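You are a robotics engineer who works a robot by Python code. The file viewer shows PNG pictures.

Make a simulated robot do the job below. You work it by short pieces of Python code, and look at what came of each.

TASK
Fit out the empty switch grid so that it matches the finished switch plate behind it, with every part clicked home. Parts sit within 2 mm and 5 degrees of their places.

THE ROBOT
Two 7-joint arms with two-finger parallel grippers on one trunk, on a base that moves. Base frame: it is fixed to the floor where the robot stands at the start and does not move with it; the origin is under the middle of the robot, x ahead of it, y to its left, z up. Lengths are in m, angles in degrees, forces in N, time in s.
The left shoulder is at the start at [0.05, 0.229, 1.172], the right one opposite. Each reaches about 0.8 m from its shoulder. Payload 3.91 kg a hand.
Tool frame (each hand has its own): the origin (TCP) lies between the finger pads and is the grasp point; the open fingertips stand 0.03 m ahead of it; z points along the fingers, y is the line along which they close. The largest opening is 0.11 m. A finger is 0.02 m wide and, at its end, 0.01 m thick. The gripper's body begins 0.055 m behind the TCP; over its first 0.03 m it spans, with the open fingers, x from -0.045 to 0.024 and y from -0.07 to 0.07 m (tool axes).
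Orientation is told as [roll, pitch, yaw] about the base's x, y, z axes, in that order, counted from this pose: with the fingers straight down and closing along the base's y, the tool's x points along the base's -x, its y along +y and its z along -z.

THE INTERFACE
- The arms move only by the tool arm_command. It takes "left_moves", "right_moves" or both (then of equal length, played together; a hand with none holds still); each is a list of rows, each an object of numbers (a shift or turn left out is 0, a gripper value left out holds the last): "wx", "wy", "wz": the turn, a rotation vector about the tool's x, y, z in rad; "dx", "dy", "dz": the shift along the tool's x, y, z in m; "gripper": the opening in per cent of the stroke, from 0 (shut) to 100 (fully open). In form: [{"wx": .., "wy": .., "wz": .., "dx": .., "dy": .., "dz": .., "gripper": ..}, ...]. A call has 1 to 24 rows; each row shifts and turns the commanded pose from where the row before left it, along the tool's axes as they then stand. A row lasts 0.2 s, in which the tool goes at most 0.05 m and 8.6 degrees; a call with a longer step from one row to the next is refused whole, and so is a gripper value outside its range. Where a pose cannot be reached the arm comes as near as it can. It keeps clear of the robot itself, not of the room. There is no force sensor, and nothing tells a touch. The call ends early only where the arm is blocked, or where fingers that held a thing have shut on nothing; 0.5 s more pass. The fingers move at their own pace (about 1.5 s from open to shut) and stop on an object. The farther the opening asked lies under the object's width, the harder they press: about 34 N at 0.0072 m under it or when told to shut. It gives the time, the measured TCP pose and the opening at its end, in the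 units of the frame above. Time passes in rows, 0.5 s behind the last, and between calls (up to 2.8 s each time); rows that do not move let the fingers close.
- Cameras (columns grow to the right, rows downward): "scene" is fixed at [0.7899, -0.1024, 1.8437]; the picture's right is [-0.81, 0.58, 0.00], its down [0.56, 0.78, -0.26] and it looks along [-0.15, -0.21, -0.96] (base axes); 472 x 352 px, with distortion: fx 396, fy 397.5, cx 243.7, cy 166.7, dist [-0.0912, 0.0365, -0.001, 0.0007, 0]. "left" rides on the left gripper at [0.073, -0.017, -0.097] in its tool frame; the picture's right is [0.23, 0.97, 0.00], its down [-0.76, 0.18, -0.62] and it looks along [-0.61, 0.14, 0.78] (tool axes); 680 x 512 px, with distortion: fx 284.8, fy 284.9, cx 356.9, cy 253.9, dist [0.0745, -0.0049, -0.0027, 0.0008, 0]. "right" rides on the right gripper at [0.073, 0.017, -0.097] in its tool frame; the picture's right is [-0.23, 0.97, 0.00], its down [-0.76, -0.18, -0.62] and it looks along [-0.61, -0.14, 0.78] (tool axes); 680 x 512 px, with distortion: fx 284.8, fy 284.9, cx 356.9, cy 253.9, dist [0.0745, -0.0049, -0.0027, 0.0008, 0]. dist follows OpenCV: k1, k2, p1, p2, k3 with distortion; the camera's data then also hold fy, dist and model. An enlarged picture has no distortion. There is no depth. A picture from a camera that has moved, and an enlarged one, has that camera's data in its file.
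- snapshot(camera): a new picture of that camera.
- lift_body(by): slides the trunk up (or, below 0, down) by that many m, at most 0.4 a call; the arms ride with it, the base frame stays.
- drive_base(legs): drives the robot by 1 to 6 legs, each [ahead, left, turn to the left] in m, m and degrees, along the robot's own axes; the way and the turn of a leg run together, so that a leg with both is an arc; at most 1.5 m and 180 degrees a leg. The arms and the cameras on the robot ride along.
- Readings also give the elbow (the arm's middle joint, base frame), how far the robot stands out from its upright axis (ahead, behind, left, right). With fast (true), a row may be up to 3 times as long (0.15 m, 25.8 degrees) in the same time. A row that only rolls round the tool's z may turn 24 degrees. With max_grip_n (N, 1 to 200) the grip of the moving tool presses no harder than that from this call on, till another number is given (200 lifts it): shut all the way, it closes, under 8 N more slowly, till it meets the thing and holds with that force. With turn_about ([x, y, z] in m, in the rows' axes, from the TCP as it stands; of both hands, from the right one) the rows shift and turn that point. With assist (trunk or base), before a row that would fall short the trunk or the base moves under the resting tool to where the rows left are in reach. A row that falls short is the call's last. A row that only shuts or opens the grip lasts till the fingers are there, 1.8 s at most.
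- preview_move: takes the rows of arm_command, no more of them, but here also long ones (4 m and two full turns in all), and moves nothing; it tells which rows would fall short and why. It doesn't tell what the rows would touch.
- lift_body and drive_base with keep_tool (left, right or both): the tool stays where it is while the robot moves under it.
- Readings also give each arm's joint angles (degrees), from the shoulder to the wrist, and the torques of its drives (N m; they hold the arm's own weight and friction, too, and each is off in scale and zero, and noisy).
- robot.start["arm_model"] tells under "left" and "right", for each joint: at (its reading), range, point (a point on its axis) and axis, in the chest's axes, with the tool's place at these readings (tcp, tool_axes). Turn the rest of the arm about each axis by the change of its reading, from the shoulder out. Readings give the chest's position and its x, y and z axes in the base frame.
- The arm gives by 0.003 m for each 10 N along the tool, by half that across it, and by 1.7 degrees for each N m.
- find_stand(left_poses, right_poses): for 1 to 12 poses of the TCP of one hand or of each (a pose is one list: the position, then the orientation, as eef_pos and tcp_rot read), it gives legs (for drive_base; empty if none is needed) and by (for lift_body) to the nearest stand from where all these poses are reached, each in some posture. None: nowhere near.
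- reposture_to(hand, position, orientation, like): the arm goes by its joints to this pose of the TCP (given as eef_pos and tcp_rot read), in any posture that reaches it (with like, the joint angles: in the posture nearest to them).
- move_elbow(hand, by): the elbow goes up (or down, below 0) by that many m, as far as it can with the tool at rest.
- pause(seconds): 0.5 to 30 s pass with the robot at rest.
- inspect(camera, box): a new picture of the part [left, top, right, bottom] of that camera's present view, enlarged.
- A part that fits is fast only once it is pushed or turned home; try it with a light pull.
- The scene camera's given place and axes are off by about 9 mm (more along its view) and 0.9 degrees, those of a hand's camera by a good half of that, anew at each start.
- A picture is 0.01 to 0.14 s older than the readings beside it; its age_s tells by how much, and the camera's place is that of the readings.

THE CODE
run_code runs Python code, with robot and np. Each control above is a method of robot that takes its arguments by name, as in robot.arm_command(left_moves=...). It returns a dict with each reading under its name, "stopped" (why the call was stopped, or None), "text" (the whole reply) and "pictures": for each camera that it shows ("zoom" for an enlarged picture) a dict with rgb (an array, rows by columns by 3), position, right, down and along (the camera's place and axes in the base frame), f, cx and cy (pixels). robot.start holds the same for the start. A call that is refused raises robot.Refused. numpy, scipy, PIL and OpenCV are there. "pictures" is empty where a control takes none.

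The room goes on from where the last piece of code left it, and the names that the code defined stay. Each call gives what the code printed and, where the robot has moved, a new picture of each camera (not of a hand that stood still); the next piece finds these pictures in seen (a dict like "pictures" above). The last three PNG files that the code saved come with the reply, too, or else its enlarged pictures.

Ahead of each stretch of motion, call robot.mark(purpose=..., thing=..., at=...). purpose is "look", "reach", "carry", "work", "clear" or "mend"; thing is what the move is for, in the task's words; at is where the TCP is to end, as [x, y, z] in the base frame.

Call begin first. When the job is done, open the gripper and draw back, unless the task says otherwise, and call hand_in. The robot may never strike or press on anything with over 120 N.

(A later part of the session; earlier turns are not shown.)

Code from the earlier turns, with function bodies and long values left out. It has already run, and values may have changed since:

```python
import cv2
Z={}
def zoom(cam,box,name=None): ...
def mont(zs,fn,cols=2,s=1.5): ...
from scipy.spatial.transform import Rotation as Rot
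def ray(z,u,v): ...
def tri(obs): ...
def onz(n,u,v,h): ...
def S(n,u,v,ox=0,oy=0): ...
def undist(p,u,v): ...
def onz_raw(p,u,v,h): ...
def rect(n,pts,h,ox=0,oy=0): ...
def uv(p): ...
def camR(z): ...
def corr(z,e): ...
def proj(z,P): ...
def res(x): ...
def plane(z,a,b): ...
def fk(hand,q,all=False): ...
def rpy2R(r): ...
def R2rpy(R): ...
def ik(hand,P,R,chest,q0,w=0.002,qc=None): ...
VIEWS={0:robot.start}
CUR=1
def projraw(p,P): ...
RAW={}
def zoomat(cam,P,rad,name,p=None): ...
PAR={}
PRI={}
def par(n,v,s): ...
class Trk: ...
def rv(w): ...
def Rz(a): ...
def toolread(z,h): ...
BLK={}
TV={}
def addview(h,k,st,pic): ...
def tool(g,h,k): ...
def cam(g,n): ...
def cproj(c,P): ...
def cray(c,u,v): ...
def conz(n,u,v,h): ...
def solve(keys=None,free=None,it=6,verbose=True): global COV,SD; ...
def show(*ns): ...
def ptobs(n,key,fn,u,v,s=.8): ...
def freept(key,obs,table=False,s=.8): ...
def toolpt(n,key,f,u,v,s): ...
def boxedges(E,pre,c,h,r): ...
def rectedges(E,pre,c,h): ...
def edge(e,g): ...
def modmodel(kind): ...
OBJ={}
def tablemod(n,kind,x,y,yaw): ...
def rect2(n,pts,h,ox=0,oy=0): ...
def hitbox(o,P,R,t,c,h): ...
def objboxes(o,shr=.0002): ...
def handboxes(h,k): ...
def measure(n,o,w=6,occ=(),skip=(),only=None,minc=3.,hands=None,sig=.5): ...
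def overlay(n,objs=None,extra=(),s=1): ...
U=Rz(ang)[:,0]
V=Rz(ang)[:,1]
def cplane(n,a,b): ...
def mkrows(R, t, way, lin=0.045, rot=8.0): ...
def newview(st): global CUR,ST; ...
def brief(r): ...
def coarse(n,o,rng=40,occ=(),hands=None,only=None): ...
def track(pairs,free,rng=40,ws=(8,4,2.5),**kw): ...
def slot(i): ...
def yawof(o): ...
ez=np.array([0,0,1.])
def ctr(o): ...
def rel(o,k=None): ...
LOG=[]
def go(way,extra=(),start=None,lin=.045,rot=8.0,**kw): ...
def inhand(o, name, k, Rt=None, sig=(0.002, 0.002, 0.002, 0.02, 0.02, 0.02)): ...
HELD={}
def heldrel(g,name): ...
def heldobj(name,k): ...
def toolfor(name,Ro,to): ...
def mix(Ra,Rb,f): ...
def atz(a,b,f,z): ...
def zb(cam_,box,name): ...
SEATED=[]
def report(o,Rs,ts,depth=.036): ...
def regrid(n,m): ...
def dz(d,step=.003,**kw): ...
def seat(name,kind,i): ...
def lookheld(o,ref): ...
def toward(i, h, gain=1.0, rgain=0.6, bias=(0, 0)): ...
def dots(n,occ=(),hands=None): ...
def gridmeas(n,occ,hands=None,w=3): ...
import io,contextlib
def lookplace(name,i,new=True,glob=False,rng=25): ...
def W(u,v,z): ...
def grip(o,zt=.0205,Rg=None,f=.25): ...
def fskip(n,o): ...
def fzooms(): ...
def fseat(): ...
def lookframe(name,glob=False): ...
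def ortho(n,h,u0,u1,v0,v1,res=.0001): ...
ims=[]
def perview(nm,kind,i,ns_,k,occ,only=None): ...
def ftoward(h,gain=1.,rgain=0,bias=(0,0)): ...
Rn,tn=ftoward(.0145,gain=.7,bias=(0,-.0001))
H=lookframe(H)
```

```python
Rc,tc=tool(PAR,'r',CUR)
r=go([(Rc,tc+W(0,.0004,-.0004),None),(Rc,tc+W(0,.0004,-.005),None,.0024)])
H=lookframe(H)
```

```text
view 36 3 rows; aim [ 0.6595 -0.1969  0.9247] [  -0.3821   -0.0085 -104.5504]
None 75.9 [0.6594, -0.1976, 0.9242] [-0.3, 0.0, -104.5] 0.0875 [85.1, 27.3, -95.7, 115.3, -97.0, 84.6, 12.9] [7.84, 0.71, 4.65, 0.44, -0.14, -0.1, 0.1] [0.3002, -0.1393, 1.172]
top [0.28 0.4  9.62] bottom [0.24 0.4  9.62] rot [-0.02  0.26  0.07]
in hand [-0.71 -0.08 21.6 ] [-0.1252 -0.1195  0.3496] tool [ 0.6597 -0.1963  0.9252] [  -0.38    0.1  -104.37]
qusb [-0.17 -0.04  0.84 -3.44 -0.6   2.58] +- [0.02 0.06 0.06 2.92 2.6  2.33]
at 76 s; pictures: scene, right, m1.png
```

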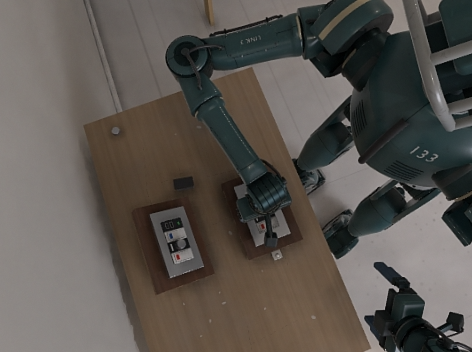

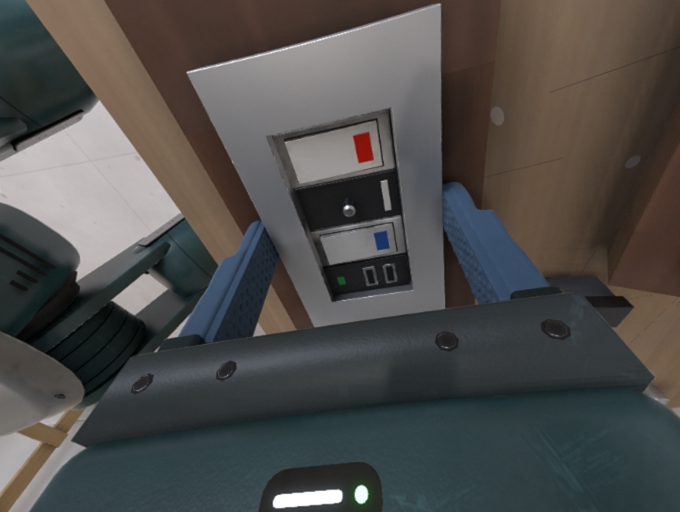

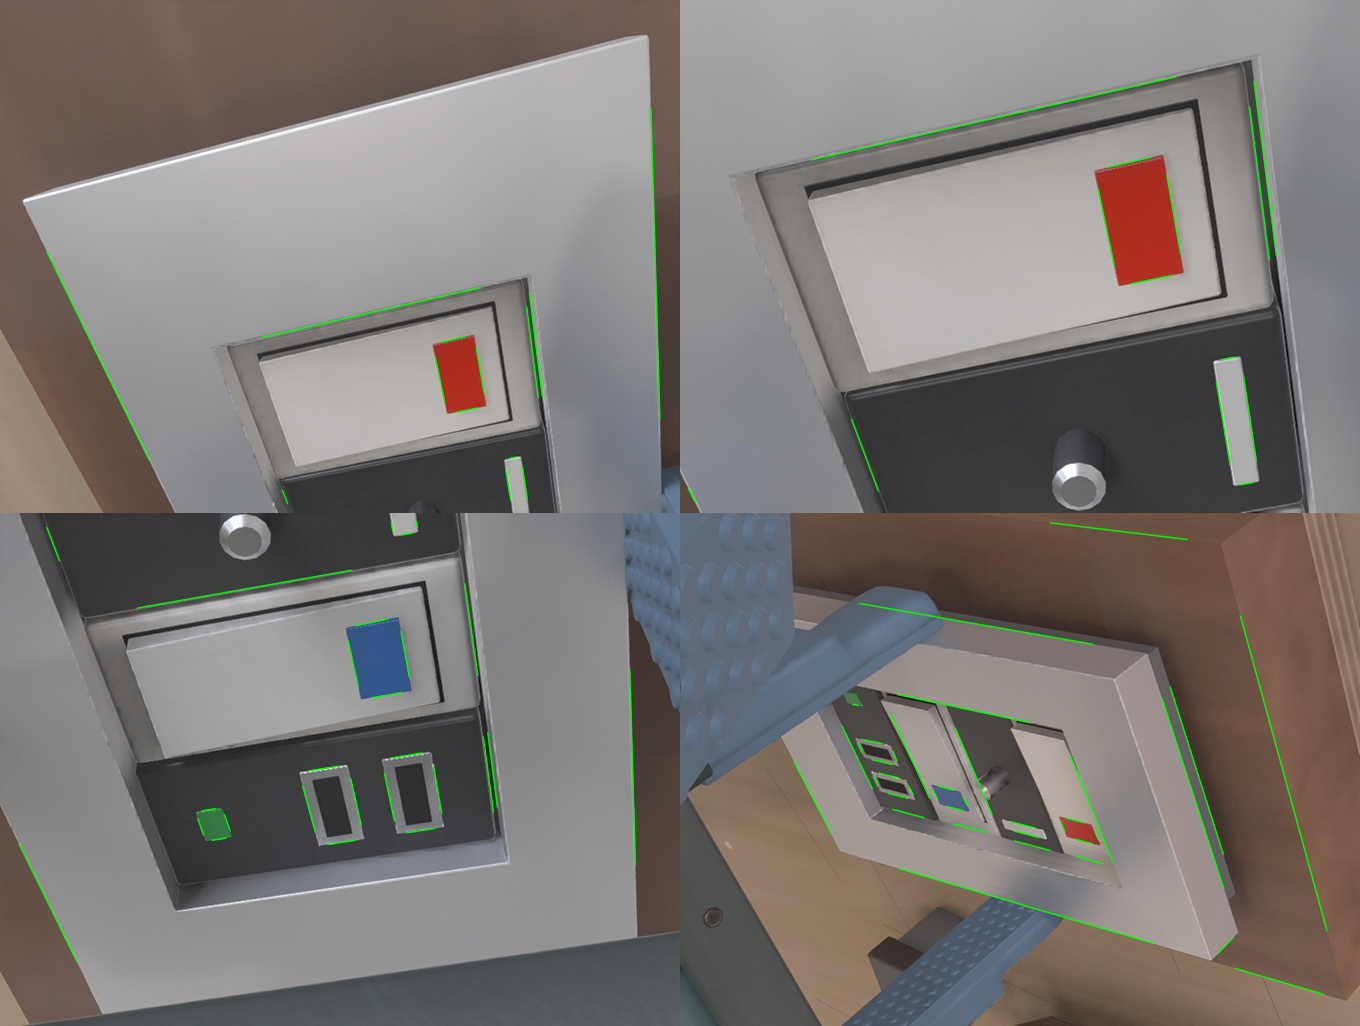

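```python
Rc,tc=tool(PAR,'r',CUR);Rp,tp=toolfor(H,*fseat())
robot.mark(purpose='work',thing='cover frame (click home)',at=tp.tolist())
r=go([(Rc,tc+W(-.00005,-.0001,-.0106),None,.003)])
H=lookframe(H)
```

```text
view 37 4 rows; aim [ 0.6597 -0.1964  0.9146] [  -0.3834    0.0993 -104.3743]
None 77.0 [0.6589, -0.1959, 0.9162] [-0.1, 0.0, -104.5] 0.0875 [84.2, 27.3, -96.5, 115.2, -98.5, 83.9, 13.1] [7.39, 0.51, 4.12, 0.56, -0.22, -0.48, -0.06] [0.2998, -0.1394, 1.1721]
top [ 0.01 -0.09  0.47] bottom [ 0.01 -0.09  0.47] rot [ 0.01 -0.01  0.01]
in hand [-0.71 -0.04 21.6 ] [-0.1681 -0.0952  0.3605] tool [ 0.6592 -0.1967  0.916 ] [  -0.15    0.1  -104.42]
qusb [-0.18 -0.04  0.84 -3.33 -1.78  3.41] +- [0.02 0.05 0.05 2.39 2.12 1.97]
at 77 s; pictures: scene, right, m1.png
```

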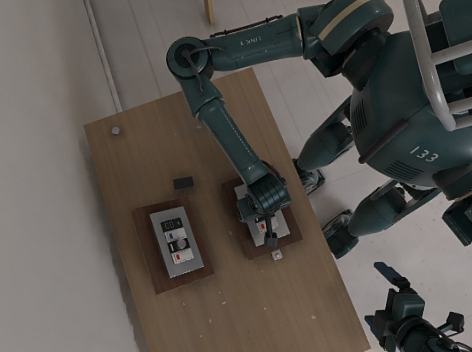

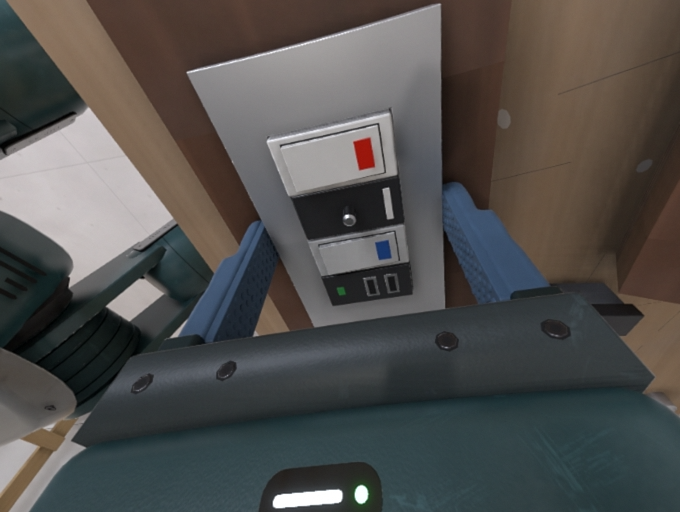

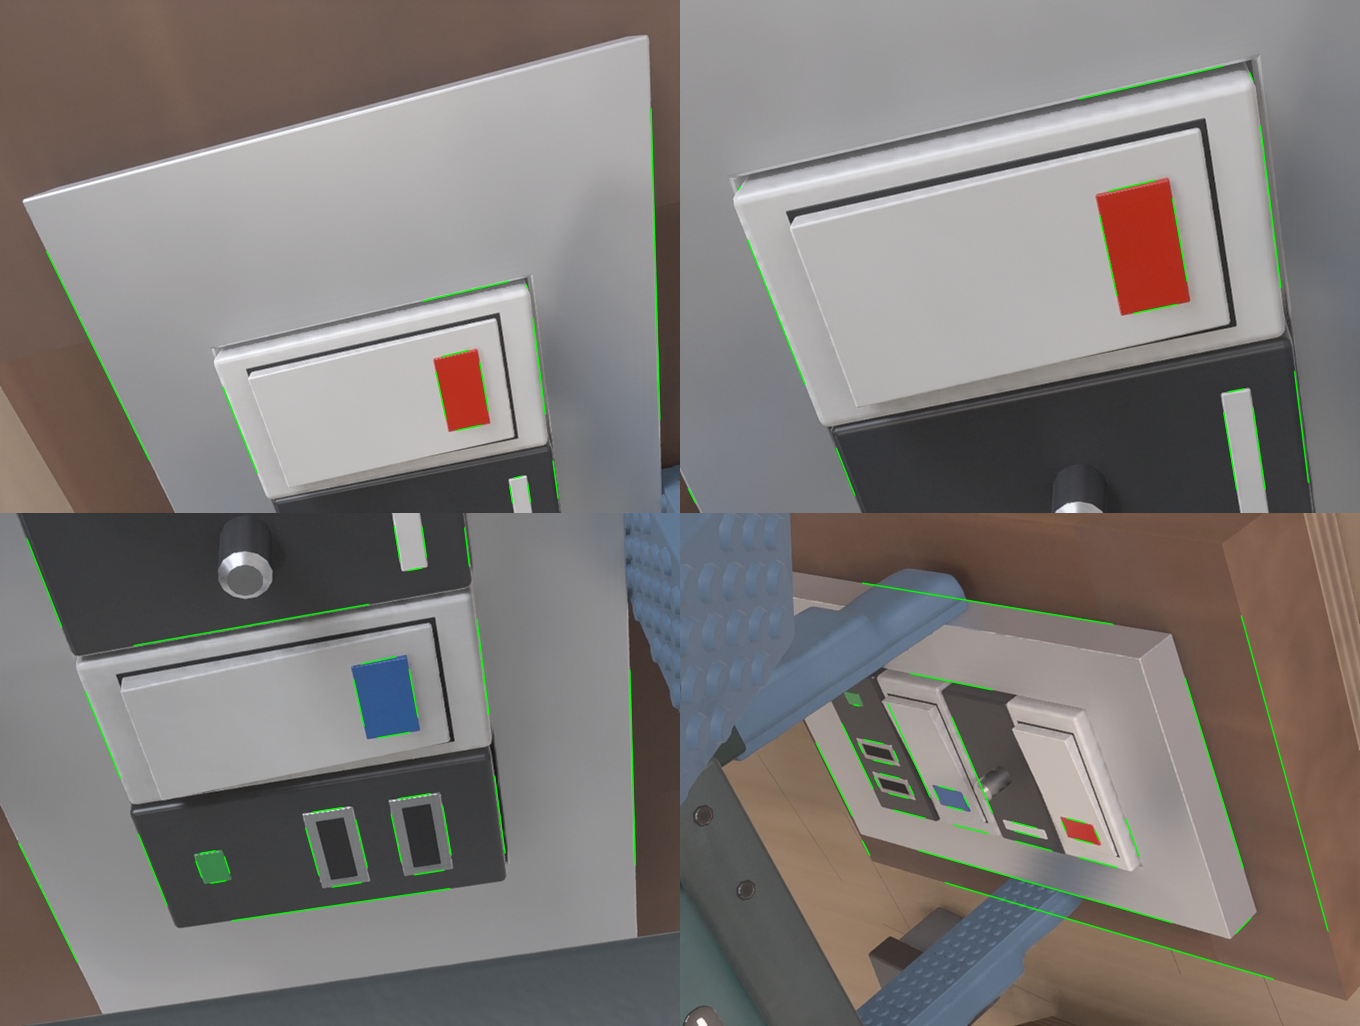

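```python
r=dz([-.018,0],step=.004)
LV=[9];H=lookframe(H)
```

```text
view 38 6 rows; aim [ 0.6592 -0.1967  0.898 ] [  -0.1535    0.1009 -104.4229]
None 78.3 [0.6578, -0.196, 0.9124] [0.0, 0.2, -104.8] 0.0876 [83.6, 27.1, -96.7, 114.6, -99.2, 83.6, 13.1] [1.51, -0.94, -1.52, -1.02, -0.75, -1.13, -0.16] [0.2971, -0.1408, 1.172]
top [0.07 0.05 0.22] bottom [0.06 0.   0.22] rot [-0.33  0.07 -0.04]
in hand [-1.1   0.03 18.07] [ 0.0325 -0.5075  0.1345] tool [ 0.6593 -0.1962  0.9122] [  -0.04    0.18 -104.7 ]
qusb [-0.18 -0.05  0.83 -3.37 -2.49  3.8 ] +- [0.01 0.04 0.04 2.05 1.8  1.73]
at 78 s; pictures: scene, right, m1.png
```

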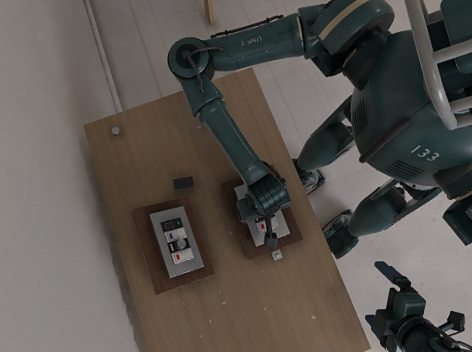

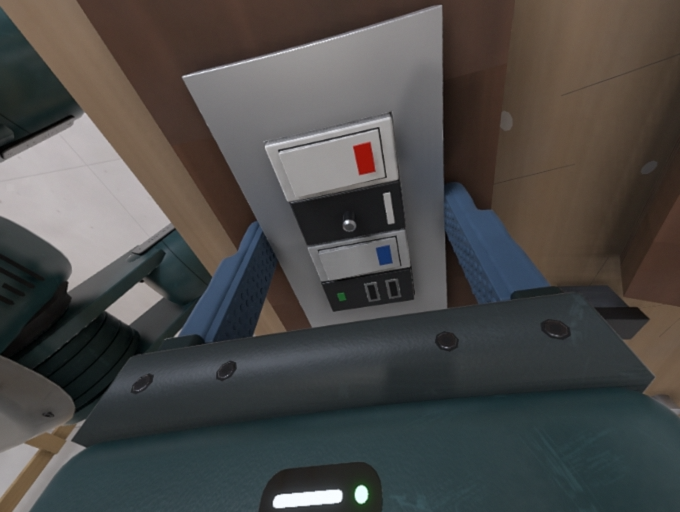

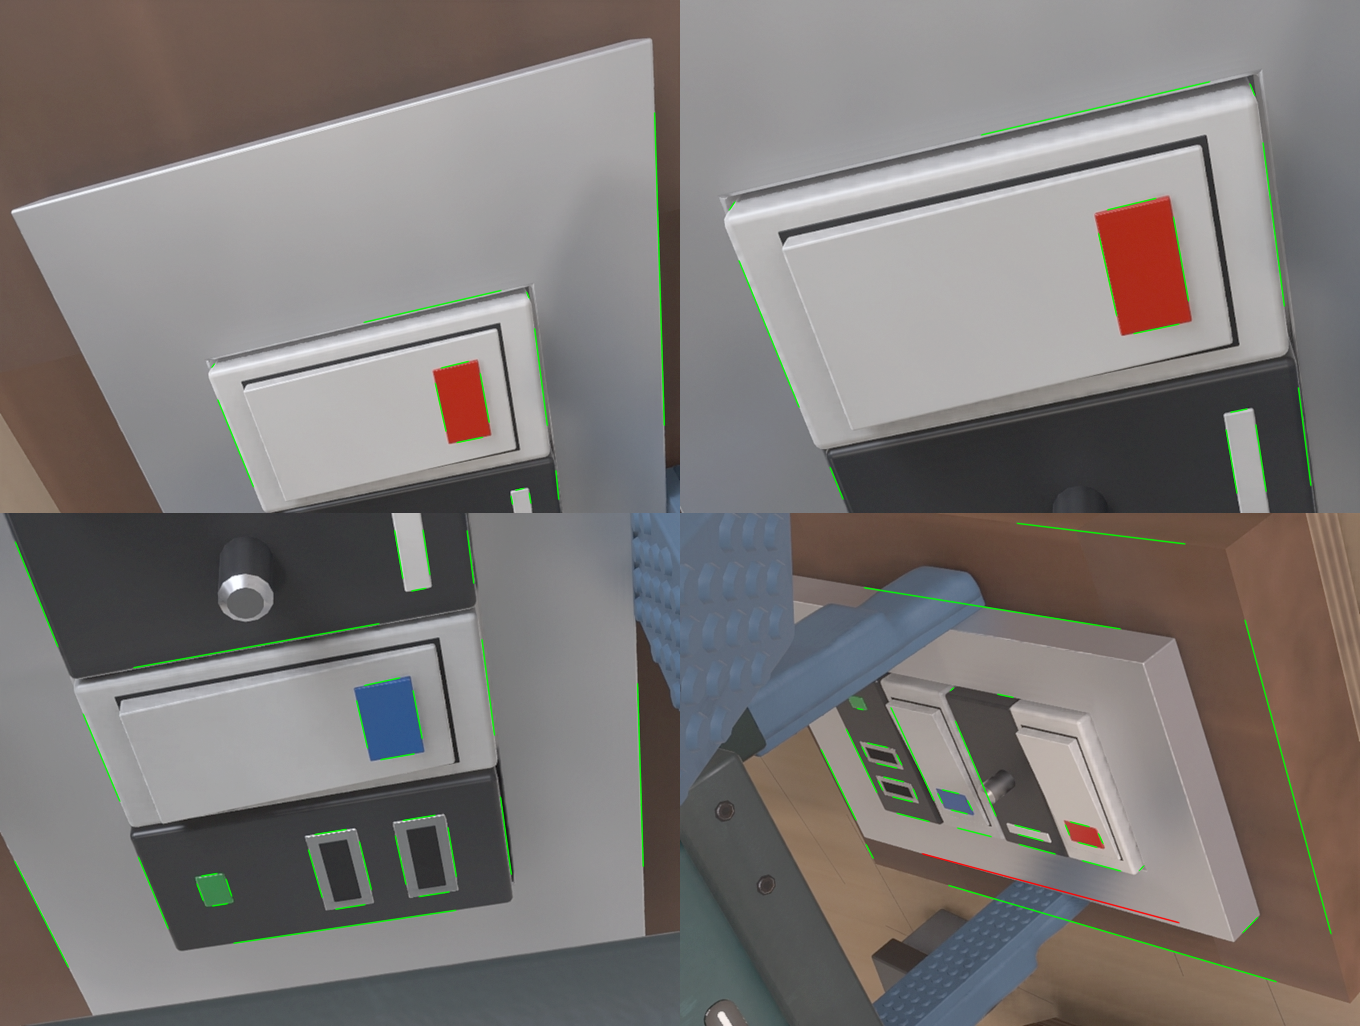

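```python
robot.mark(purpose='work',thing='cover frame (light pull)',at=tool(PAR,'r',CUR)[1].tolist())
r=dz([.0156+.0032,0,0],step=.005)
LV=[10];H=lookframe(H)
```

```text
view 39 6 rows; aim [ 0.6593 -0.1962  0.931 ] [  -0.0398    0.1807 -104.7001]
None 79.6 [0.6586, -0.1964, 0.9158] [-0.4, 0.0, -104.5] 0.0875 [84.0, 27.2, -96.3, 115.0, -98.4, 84.0, 12.9] [7.93, 0.16, 4.5, 0.45, -0.12, -0.03, 0.07] [0.3005, -0.1407, 1.1713]
top [ 0.12 -0.26  3.49] bottom [ 0.06 -0.27  3.49] rot [-0.06  0.37  0.29]
in hand [-1.21 -0.02 17.77] [-0.0229 -0.1101  0.0819] tool [ 0.6595 -0.1964  0.9152] [  -0.39    0.05 -104.42]
qusb [-0.18 -0.05  0.83 -3.33 -2.92  3.94] +- [0.01 0.04 0.04 1.84 1.65 1.6 ]
at 80 s; pictures: scene, right, m1.png
```

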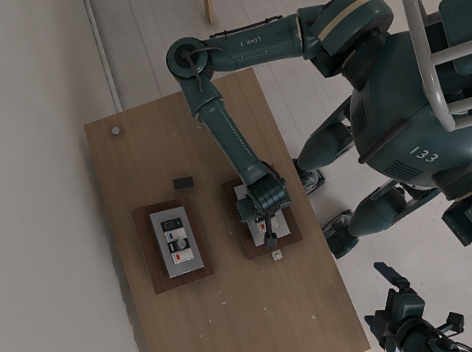

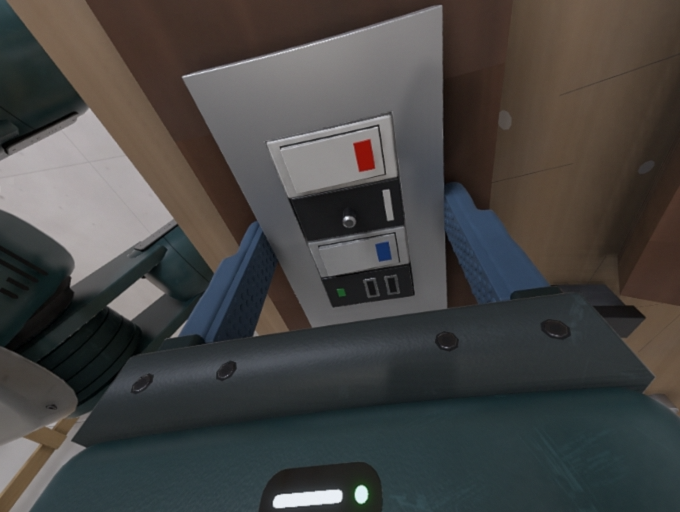

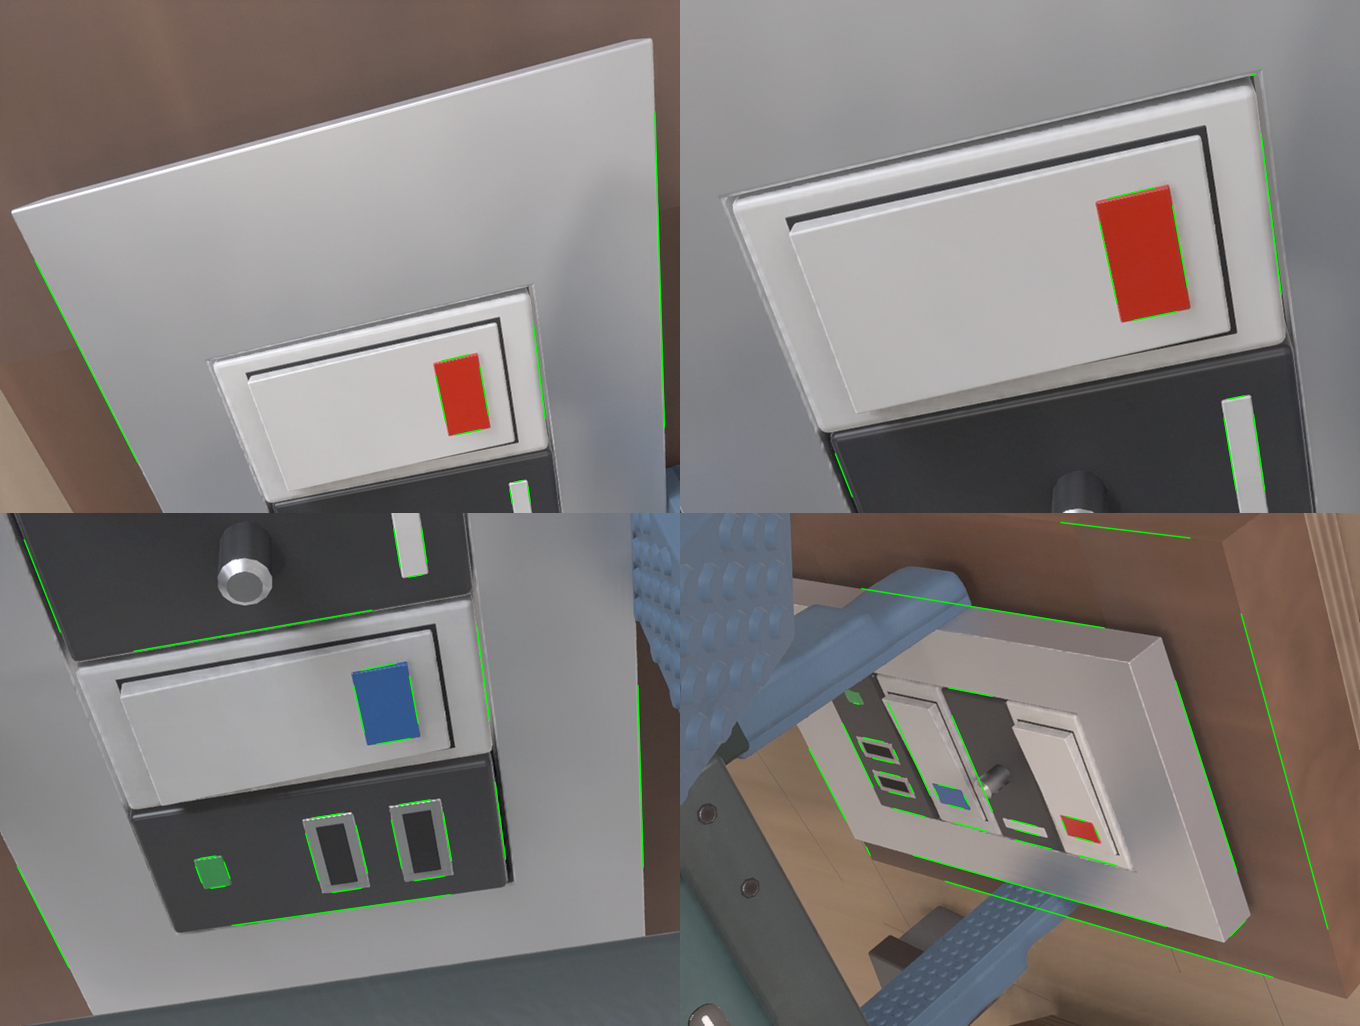

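```python
def jac(q,off=.025):
    p0,R0_=fk('right',q);p0=p0+R0_[:,2]*off;J=[]
    for i in range(7):
        q2=np.array(q,float);q2[i]+=.01;p,R=fk('right',q2);J.append(np.r_[p+R[:,2]*off-p0,Rot.from_matrix(R@R0_.T).as_rotvec()]/np.radians(.01))
    return np.array(J)
def force(k,ks):
    dt=np.array(VIEWS[k]['right_joint torques'])-np.mean([VIEWS[j]['right_joint torques'] for j in ks],0);J=jac(VIEWS[k]['right_joint angles'])
    s=np.array([.3,.4,.2,.25,.08,.1,.05]);A=np.vstack([J/s[:,None],np.c_[np.zeros((3,3)),np.eye(3)/.15]]);f=np.linalg.lstsq(A,np.r_[dt/s,0,0,0],rcond=None)[0]
    return np.r_[uv(f[:3]),uv(f[3:])].round(1)
for ks,kk in(((5,6),(7,8,9,10)),((13,14,15),(16,17)),((20,21,22),(23,24)),((27,28,29),(30,31)),((34,35,36),(37,38,39)),((3,),(4,))):
    for k in kk: print(k,force(k,ks),VIEWS[k]['right_gripper_width'])
print(VIEWS[38]['text'])
```

```text
7 [-0.8 -2.7  0.3  0.  -0.1 -0.1] 0.0489
8 [-0.9 -1.1 -6.1 -0.1 -0.   0. ] 0.0489
9 [ -0.1   2.  -18.1  -0.1  -0.    0. ] 0.0489
10 [-1.8 -4.7  7.4  0.  -0.1  0. ] 0.0489
16 [ 0.8  1.7 -6.4 -0.  -0.  -0. ] 0.0488
17 [-0.7 -2.5  7.2 -0.  -0.1 -0.1] 0.0488
23 [-0.7 -1.3 -6.5 -0.  -0.1 -0. ] 0.0489
24 [-1.6 -4.7  7.1  0.  -0.2 -0.1] 0.0489
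30 [ 0.2  1.7 -7.2  0.   0.   0. ] 0.0487
31 [-0.8 -2.1  8.   0.  -0.   0. ] 0.0487
37 [ 0.2  1.2 -3.   0.1 -0.   0.1] 0.0875
38 [  1.5   5.6 -25.2  -0.   -0.1   0.2] 0.0876
39 [-0.   0.  -0.5 -0.  -0.1 -0. ] 0.0875
4 [-1.4 -0.3  1.3  0.1 -0.2  0. ] 0.0489
time_s: 78.3
left_eef_pos: [0.5909, 0.098, 1.0439]
left_tcp_rot: [-28.2, -10.2, -35.0]
left_gripper_width: 0.1104
left_joint angles: [84.1, 83.5, -75.6, 130.9, -59.2, 81.5, -170.2]
left_joint torques: [5.41, 1.91, 5.06, -0.7, 0.44, -0.29, 0.05]
left_elbow: [0.4065, 0.3928, 1.1708]
right_eef_pos: [0.6578, -0.196, 0.9124]
right_tcp_rot: [0.0, 0.2, -104.8]
right_gripper_width: 0.0876
right_joint angles: [83.6, 27.1, -96.7, 114.6, -99.2, 83.6, 13.1]
right_joint torques: [1.51, -0.94, -1.52, -1.02, -0.75, -1.13, -0.16]
right_elbow: [0.6322, -0.4927, 1.137]
right joints allow a turn about the tool's z of: [160.0, -180.0]
trunk travel left (down, up): [-0.392, 0.111]
robot x, y, heading: [0.3022, -0.1393, 0.0]
stands out: [0.419, 0.295, 0.598, 0.41]
chest position: [0.2971, -0.1408, 1.172]
chest axes: [[1.0, -0.0017, 0.0026], [0.0017, 1.0, 0.0002], [-0.0026, -0.0002, 1.0]]
at 80 s; pictures: none, as the robot has not moved
```

```python
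Rc,tc=tool(PAR,'r',CUR)
robot.mark(purpose='mend',thing='cover frame (lift and set back)',at=(tc-ez*.003).tolist())
r=go([(Rc,tc+ez*.007,None,.004),(Rc,tc+ez*.007,None),(Rc,tc-ez*.0032,None,.0035)])
LV=[29];H=lookframe(H);print(force(CUR,(34,35,36)))
```

```text
view 40 6 rows; aim [ 0.6595 -0.1964  0.912 ] [  -0.388     0.0514 -104.4227]
None 81.1 [0.6592, -0.1955, 0.913] [-0.2, 0.0, -104.6] 0.0875 [83.7, 27.2, -96.5, 114.9, -98.9, 83.8, 13.0] [7.49, -0.4, 3.96, 0.62, -0.07, -0.11, 0.05] [0.3002, -0.1407, 1.1714]
top [ 0.2  -0.2   1.31] bottom [ 0.18 -0.21  1.31] rot [-0.06  0.2   0.21]
in hand [-1.16 -0.03 17.79] [-0.0432 -0.1151  0.0774] tool [ 0.6595 -0.1964  0.913 ] [  -0.24    0.06 -104.5 ]
qusb [-0.17 -0.04  0.83 -3.34 -2.59  3.86] +- [0.01 0.04 0.03 1.67 1.5  1.47]
[-0.7  0.5 -2.1 -0.1 -0.1  0. ]
at 81 s; pictures: scene, m1.png
```

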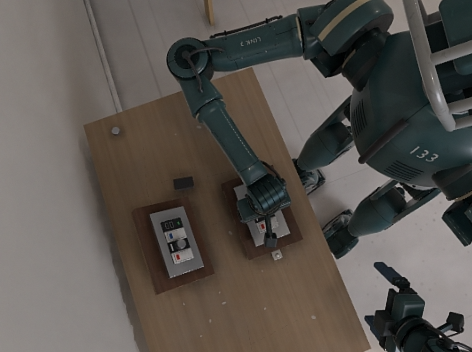

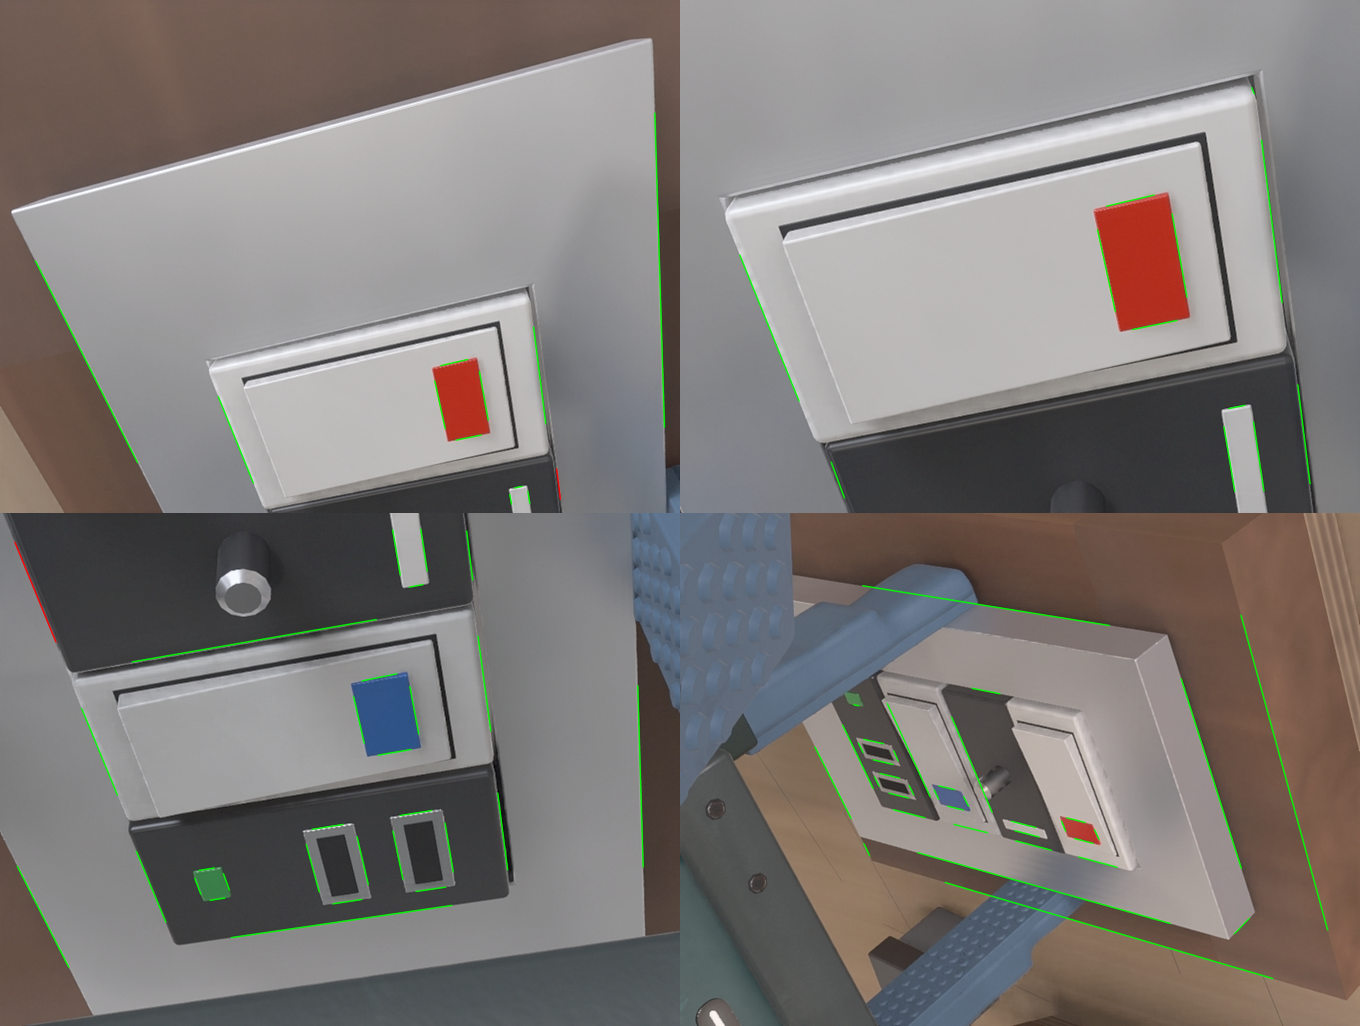

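```python
Rc,tc=tool(PAR,'r',CUR);t0=LOG[-1][1][1]
robot.mark(purpose='mend',thing='cover frame (grip higher)',at=(tc+ez*.0045).tolist())
rows=[{'gripper':87}]+mkrows(Rc,t0,[(Rc,t0+ez*.0055,None)])
r=robot.arm_command(right_moves=rows);newview(r);brief(r);LOG.append((CUR,(Rc,t0+ez*.0055)))
def fguess(name,h,k=None):
    # start value for the frame relative to the tool, given its height over the seat
    R,t=tool(PAR,'r',CUR);Rs,ts=fseat();nn=f'{name}{CUR}';par('h'+nn,np.zeros(6),.002);HELD[nn]=('frame',R.T@Rs,R.T@(ts+ez*h-t));return nn
def lookfree(h0,lv=29,rng=25,mods=False):
    k=CUR;nm=f'F{k}';par('q'+nm,np.zeros(6),[.001,.001,.004,.01,.01,.01]);PAR['q'+nm][2]=h0
    def pf(g):
        R,t=OBJ['grid'][1](g);e=g['q'+nm];return R@rv(e[3:]),t+R@(np.array([0,0,g['fw'][0]])+e[:3])
    OBJ[nm]=('frame',pf);o=nm;occ=[o]+SEATED+XOCC;hs=[('r',k),('l',k)]
    G=PAR['ogrid'][:3];ns=[]
    for j,(v0,v1,hu) in enumerate(((.03,.08,.046),(-.002,.053,.028),(-.055,.002,.04))):
        q=projraw(RAW['right'],[G+W(a*hu,b,.012) for a in(-1,1) for b in(v0,v1)]);lo=np.maximum(q.min(0),0);hi=np.minimum(q.max(0),[680,340])
        if hi[1]-lo[1]>30: ns.append(zb('right',[*lo,*hi],f'f{j+1}'))
    d=zb('left',[205,185,335,283],'grid')
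    with contextlib.redirect_stdout(io.StringIO()):
        track([(ns[-2],'Sred'),(ns[-1],'Sblue')],[f'vr{k}'],occ=occ,rng=rng,skip=('b',))
        Rl_,tl_=tool(PAR,'l',lv);e=PAR[f'vl{k}'];e[:3]=tl_-TV['l',k][1];e[3:]=Rot.from_matrix(Rl_@TV['l',k][0].T).as_rotvec()
        for w in(7,4,2.5):
            for n in ns:
                measure(n,o,w,skip=fskip(n,o)+('j',),occ=SEATED+XOCC)
                for s in SEATED: measure(n,s,w,occ=occ,skip=('b',))
            measure(d,o,w,skip=fskip(d,o)+('j',),hands=hs,occ=SEATED+XOCC);measure(d,'wood',w,occ=occ,hands=hs)
            for s in SEATED: measure(d,s,w,occ=occ,skip=('b',),hands=hs)
            solve([q for q in BLK if q[1] in ns+[d] and q[2]!='Susb'],['q'+nm,f'vr{k}',f'vl{k}'])
    report(o,*fseat(),.008);R,t=tool(PAR,'r',k);print('tool rel. grid',(1000*fseat()[0].T@(t+R[:,2]*.03-G)).round(2),R2rpy(R).round(2))
    mont([overlay(n) for n in ns+[d]],'m1.png',s=1)
    for q in [q for q in BLK if q[1] in ns+[d] and q[2]=='Susb']: del BLK[q]
    for nm_,kind,i in(('red','rocker',3),('dim','dim',2),('blue','rocker',1),('usb','usb',0)):
        if mods or i==0: perview(nm_,kind,i,ns+[d],k,occ)
    PAR['qusb']=PAR['qtmp'].copy()
    return o
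XOCC=[]
F=lookfree(.001,mods=True)
```

```text
None 82.1 [0.6598, -0.1961, 0.9171] [-0.2, 0.1, -104.5] 0.0954 [84.1, 27.3, -96.1, 115.2, -98.4, 84.2, 13.1] [8.09, 0.41, 4.35, 0.83, -0.04, 0.04, 0.08] [0.3004, -0.1407, 1.1714]
top [ 0.22 -0.22  1.58] bottom [ 0.23 -0.22  1.58] rot [ 0.04 -0.08  0.27]
tool rel. grid [0.01 1.09 1.37] [  -0.17    0.12 -104.43]
red 41 [-0.18 -0.22  0.27  1.85  3.79  0.99] [0.02 0.06 0.08 5.11 3.27 3.18]
dim 41 [ 0.18  0.2   0.21  7.31  6.74 -4.95] [0.02 0.07 0.08 4.37 2.9  2.23]
blue 41 [ 0.15 -0.18  0.06 -3.02  1.57  7.43] [0.03 0.12 0.1  4.71 3.66 3.89]
usb 41 [-0.04 -0.1   0.78 -2.47 -0.26  4.01] [0.03 0.09 0.08 3.42 3.01 3.23]
at 82 s; pictures: scene, right, m1.png
```

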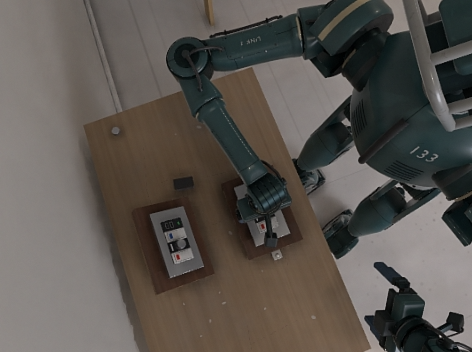

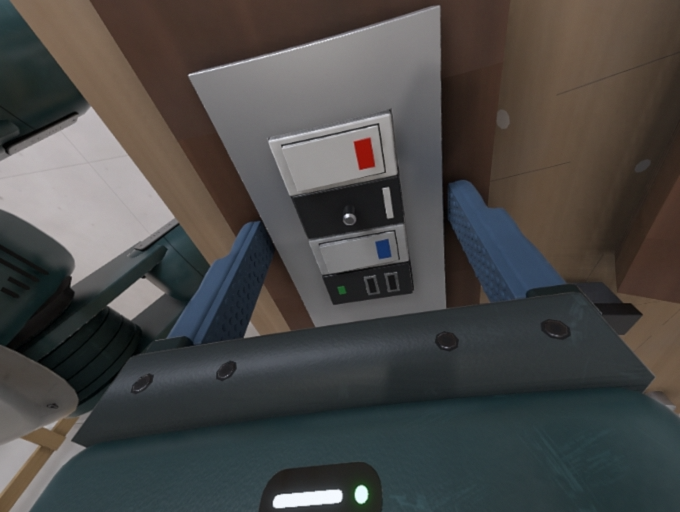

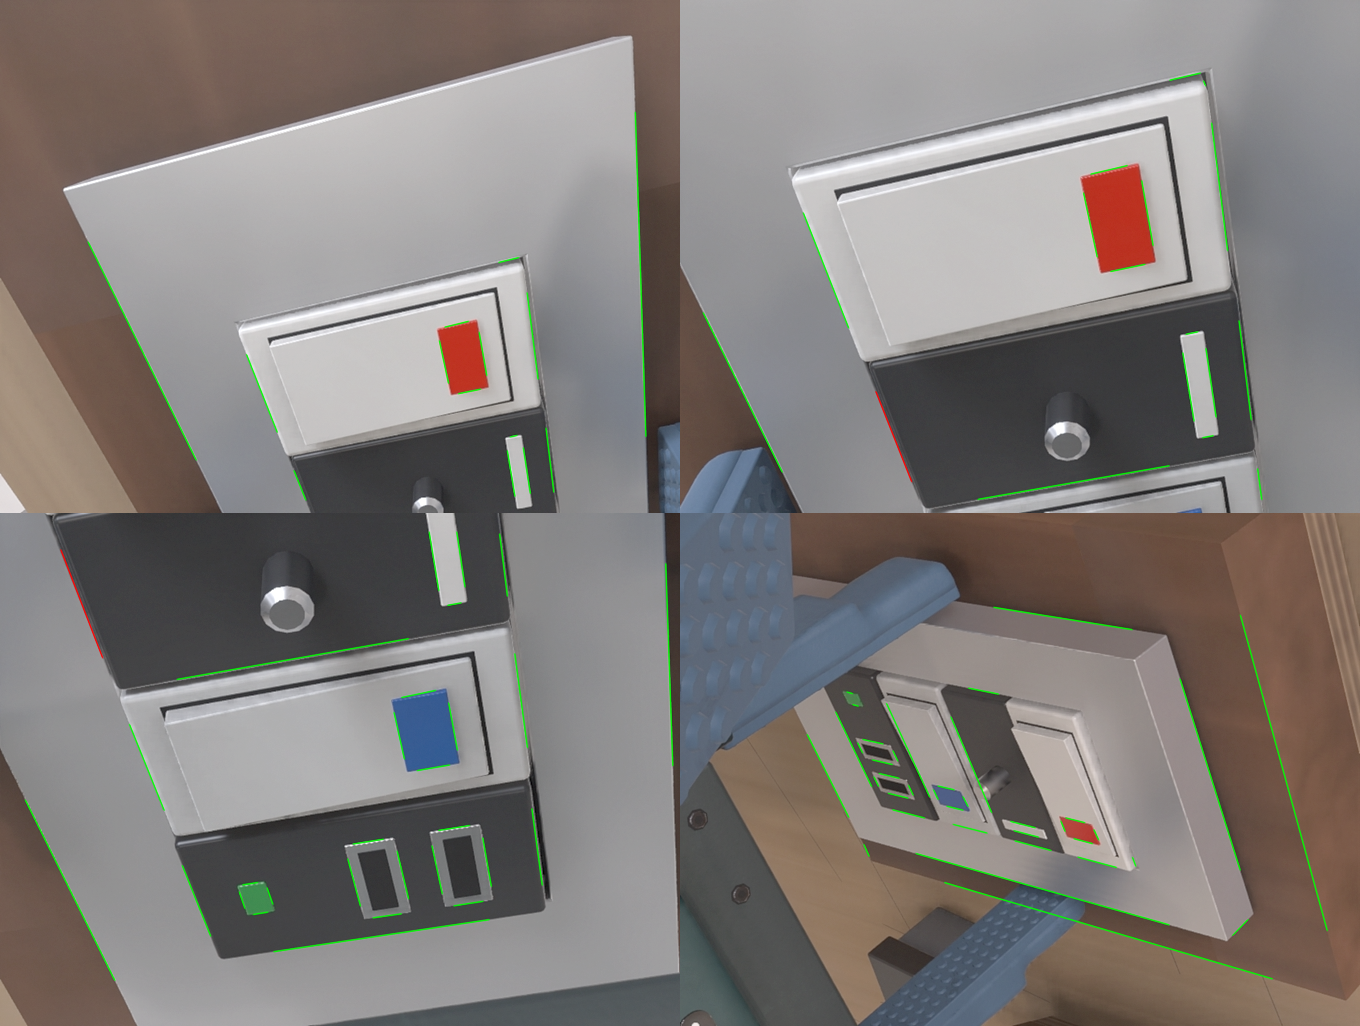

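```python
Rc,tc=tool(PAR,'r',CUR);inhand(F,'frame1',CUR);H='frame1'
robot.mark(purpose='work',thing='cover frame (click home)',at=(tc-ez*.0014).tolist())
rows=[{'gripper':0}]+mkrows(Rc,tc,[(Rc,tc-ez*.003,None,.0015)])
r=robot.arm_command(right_moves=rows);newview(r);brief(r);LOG.append((CUR,(Rc,tc-ez*.003)));ZC=tc[2]-.003
LV=[30];H=lookframe(H);print(force(CUR,(34,35,36)),'overshoot',1000*(tool(PAR,'r',CUR)[1][2]-ZC))
```

```text
None 83.4 [0.6589, -0.1956, 0.9169] [-0.2, 0.1, -104.5] 0.0874 [84.0, 27.3, -96.2, 115.1, -98.5, 84.1, 13.0] [7.2, -0.2, 4.2, 0.31, -0.16, -0.03, 0.14] [0.3002, -0.1406, 1.1714]
top [-0.01 -0.08  0.47] bottom [-0.01 -0.08  0.47] rot [ 0.   -0.04  0.24]
in hand [-1.26 -0.11 21.94] [-0.2331 -0.1315  0.0779] tool [ 0.6594 -0.1962  0.9163] [  -0.19    0.13 -104.47]
qusb [-0.17 -0.04  0.83 -3.35 -2.45  3.94] +- [0.01 0.03 0.03 1.55 1.38 1.37]
[-0.1  0.6 -2.1 -0.1 -0.1 -0.1] overshoot 1.9642775071145868
at 83 s; pictures: scene, right, m1.png
```

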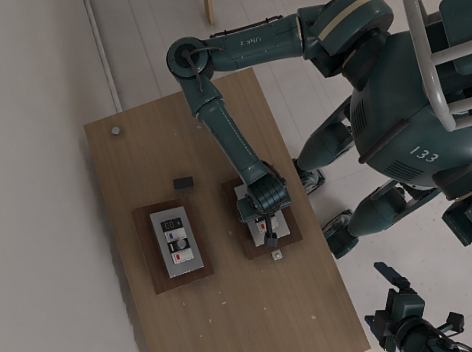

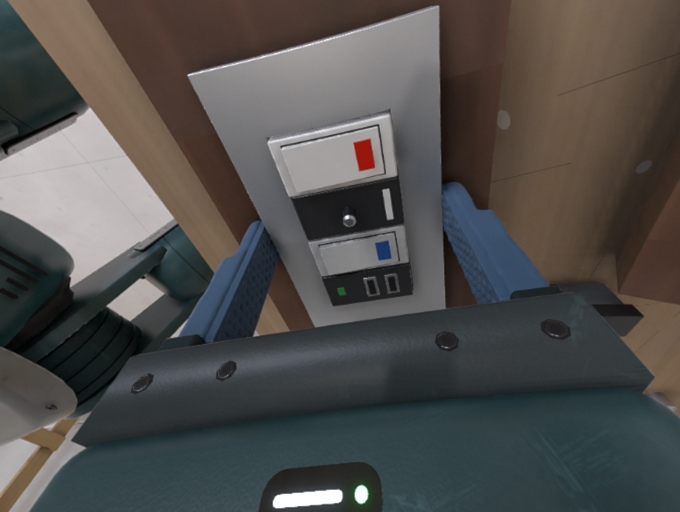

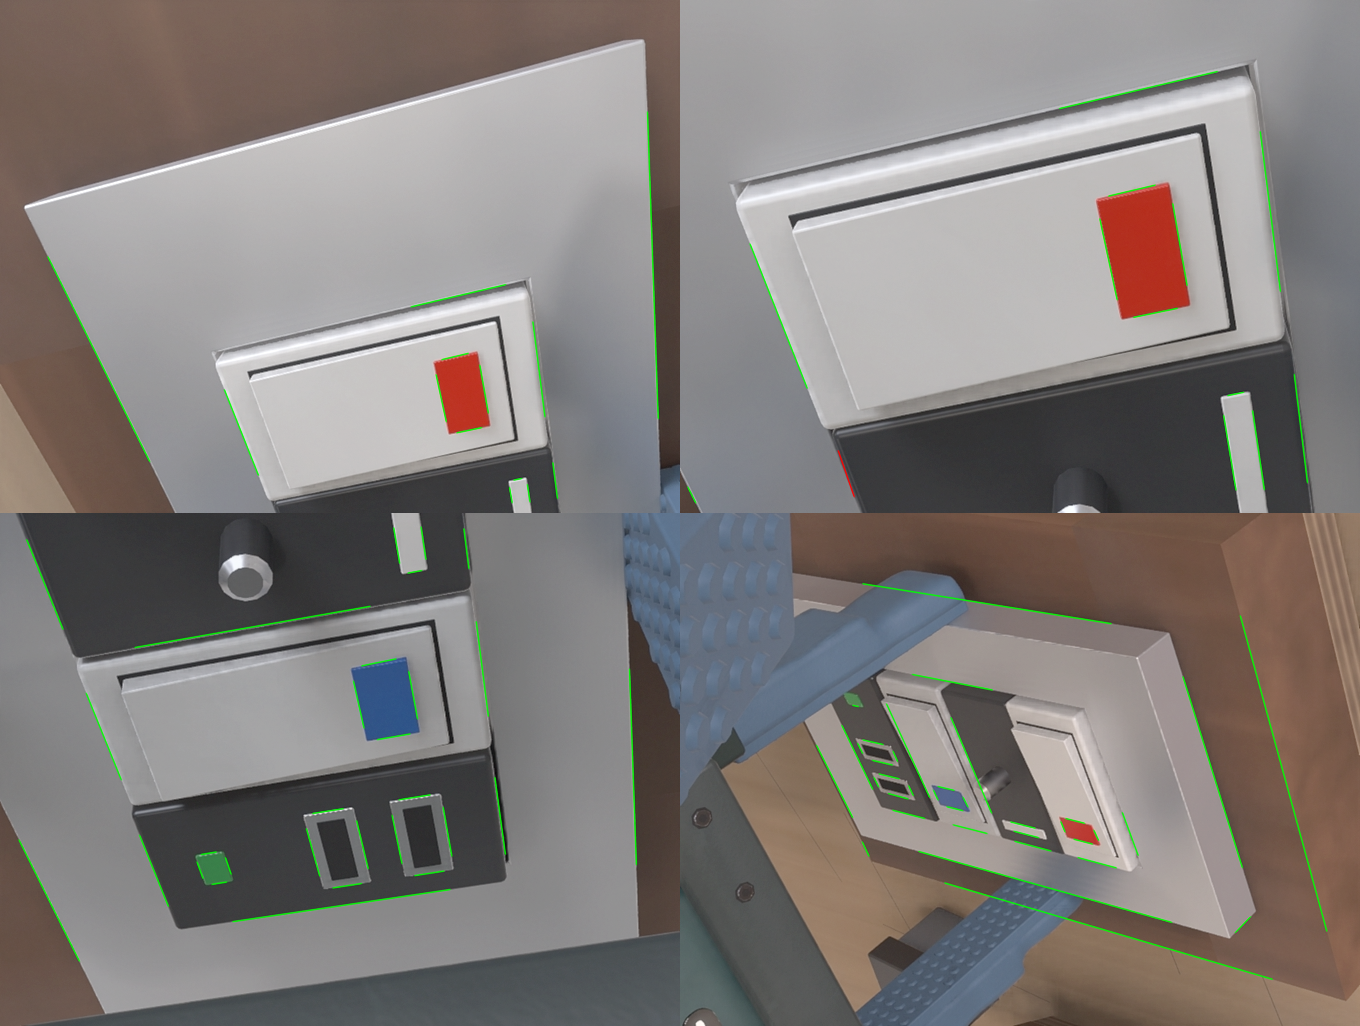

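```python
def fstep(d,lv,step=.003):
    global ZC,H,LV
    r=dz(d,step=step);ZC+=np.sum(d);LV=[lv];H=lookframe(H);print(force(CUR,(34,35,36,39)),'overshoot',1000*(tool(PAR,'r',CUR)[1][2]-ZC))
fstep([-.007,0],9)
```

```text
view 43 4 rows; aim [ 0.6594 -0.1962  0.9093] [  -0.1939    0.1331 -104.473 ]
None 84.3 [0.6589, -0.1956, 0.9169] [-0.2, 0.1, -104.5] 0.0874 [83.8, 27.2, -96.1, 114.8, -98.5, 84.1, 12.8] [3.94, 0.07, 0.67, -1.0, -0.78, -0.6, 0.08] [0.2988, -0.1411, 1.1724]
top [-0.02 -0.08  0.46] bottom [-0.01 -0.08  0.46] rot [-0.   -0.03  0.25]
in hand [-1.26 -0.12 21.95] [-0.2294 -0.1409  0.0725] tool [ 0.6594 -0.1962  0.9163] [  -0.2     0.14 -104.47]
qusb [-0.16 -0.04  0.83 -3.31 -2.26  3.95] +- [0.01 0.03 0.03 1.45 1.29 1.28]
[  2.2   3.3 -16.4  -0.   -0.1  -0. ] overshoot 8.956352971271508
at 84 s; pictures: scene, m1.png
```

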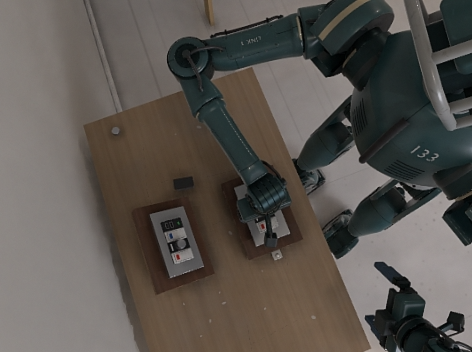

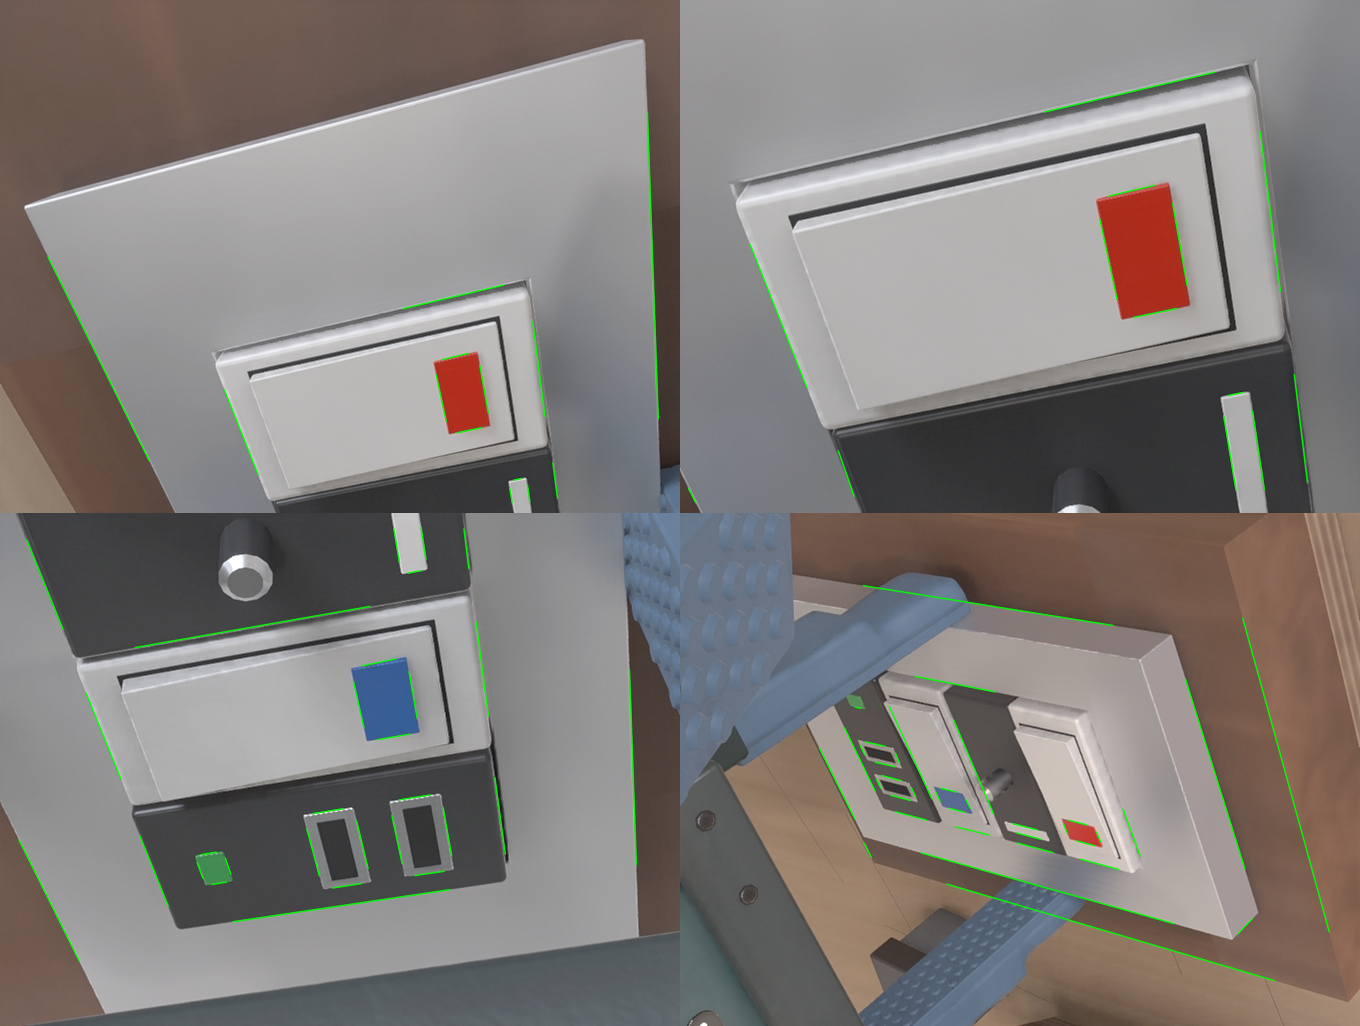

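```python
robot.mark(purpose='work',thing='cover frame (light pull)',at=tool(PAR,'r',CUR)[1].tolist())
fstep([.008,.0022,0],29,step=.002)
```

```text
view 44 7 rows; aim [ 0.6594 -0.1962  0.9265] [  -0.2032    0.1407 -104.4695]
None 85.8 [0.6589, -0.1956, 0.9169] [-0.2, 0.1, -104.5] 0.0874 [83.9, 27.3, -96.1, 115.2, -98.5, 84.2, 13.0] [8.63, 1.0, 4.82, 0.08, -0.4, 0.35, 0.11] [0.3001, -0.1408, 1.1724]
top [-0.01 -0.09  0.46] bottom [-0.01 -0.09  0.46] rot [-0.01 -0.03  0.26]
in hand [-1.26 -0.12 21.95] [-0.2379 -0.1504  0.0697] tool [ 0.6594 -0.1962  0.9163] [  -0.21    0.14 -104.46]
qusb [-0.16 -0.04  0.84 -3.32 -2.26  4.12] +- [0.01 0.03 0.03 1.37 1.22 1.21]
[ 1.5 -1.4  1.2 -0.  -0.1 -0.1] overshoot -1.2429706790677564
at 86 s; pictures: scene, m1.png
```

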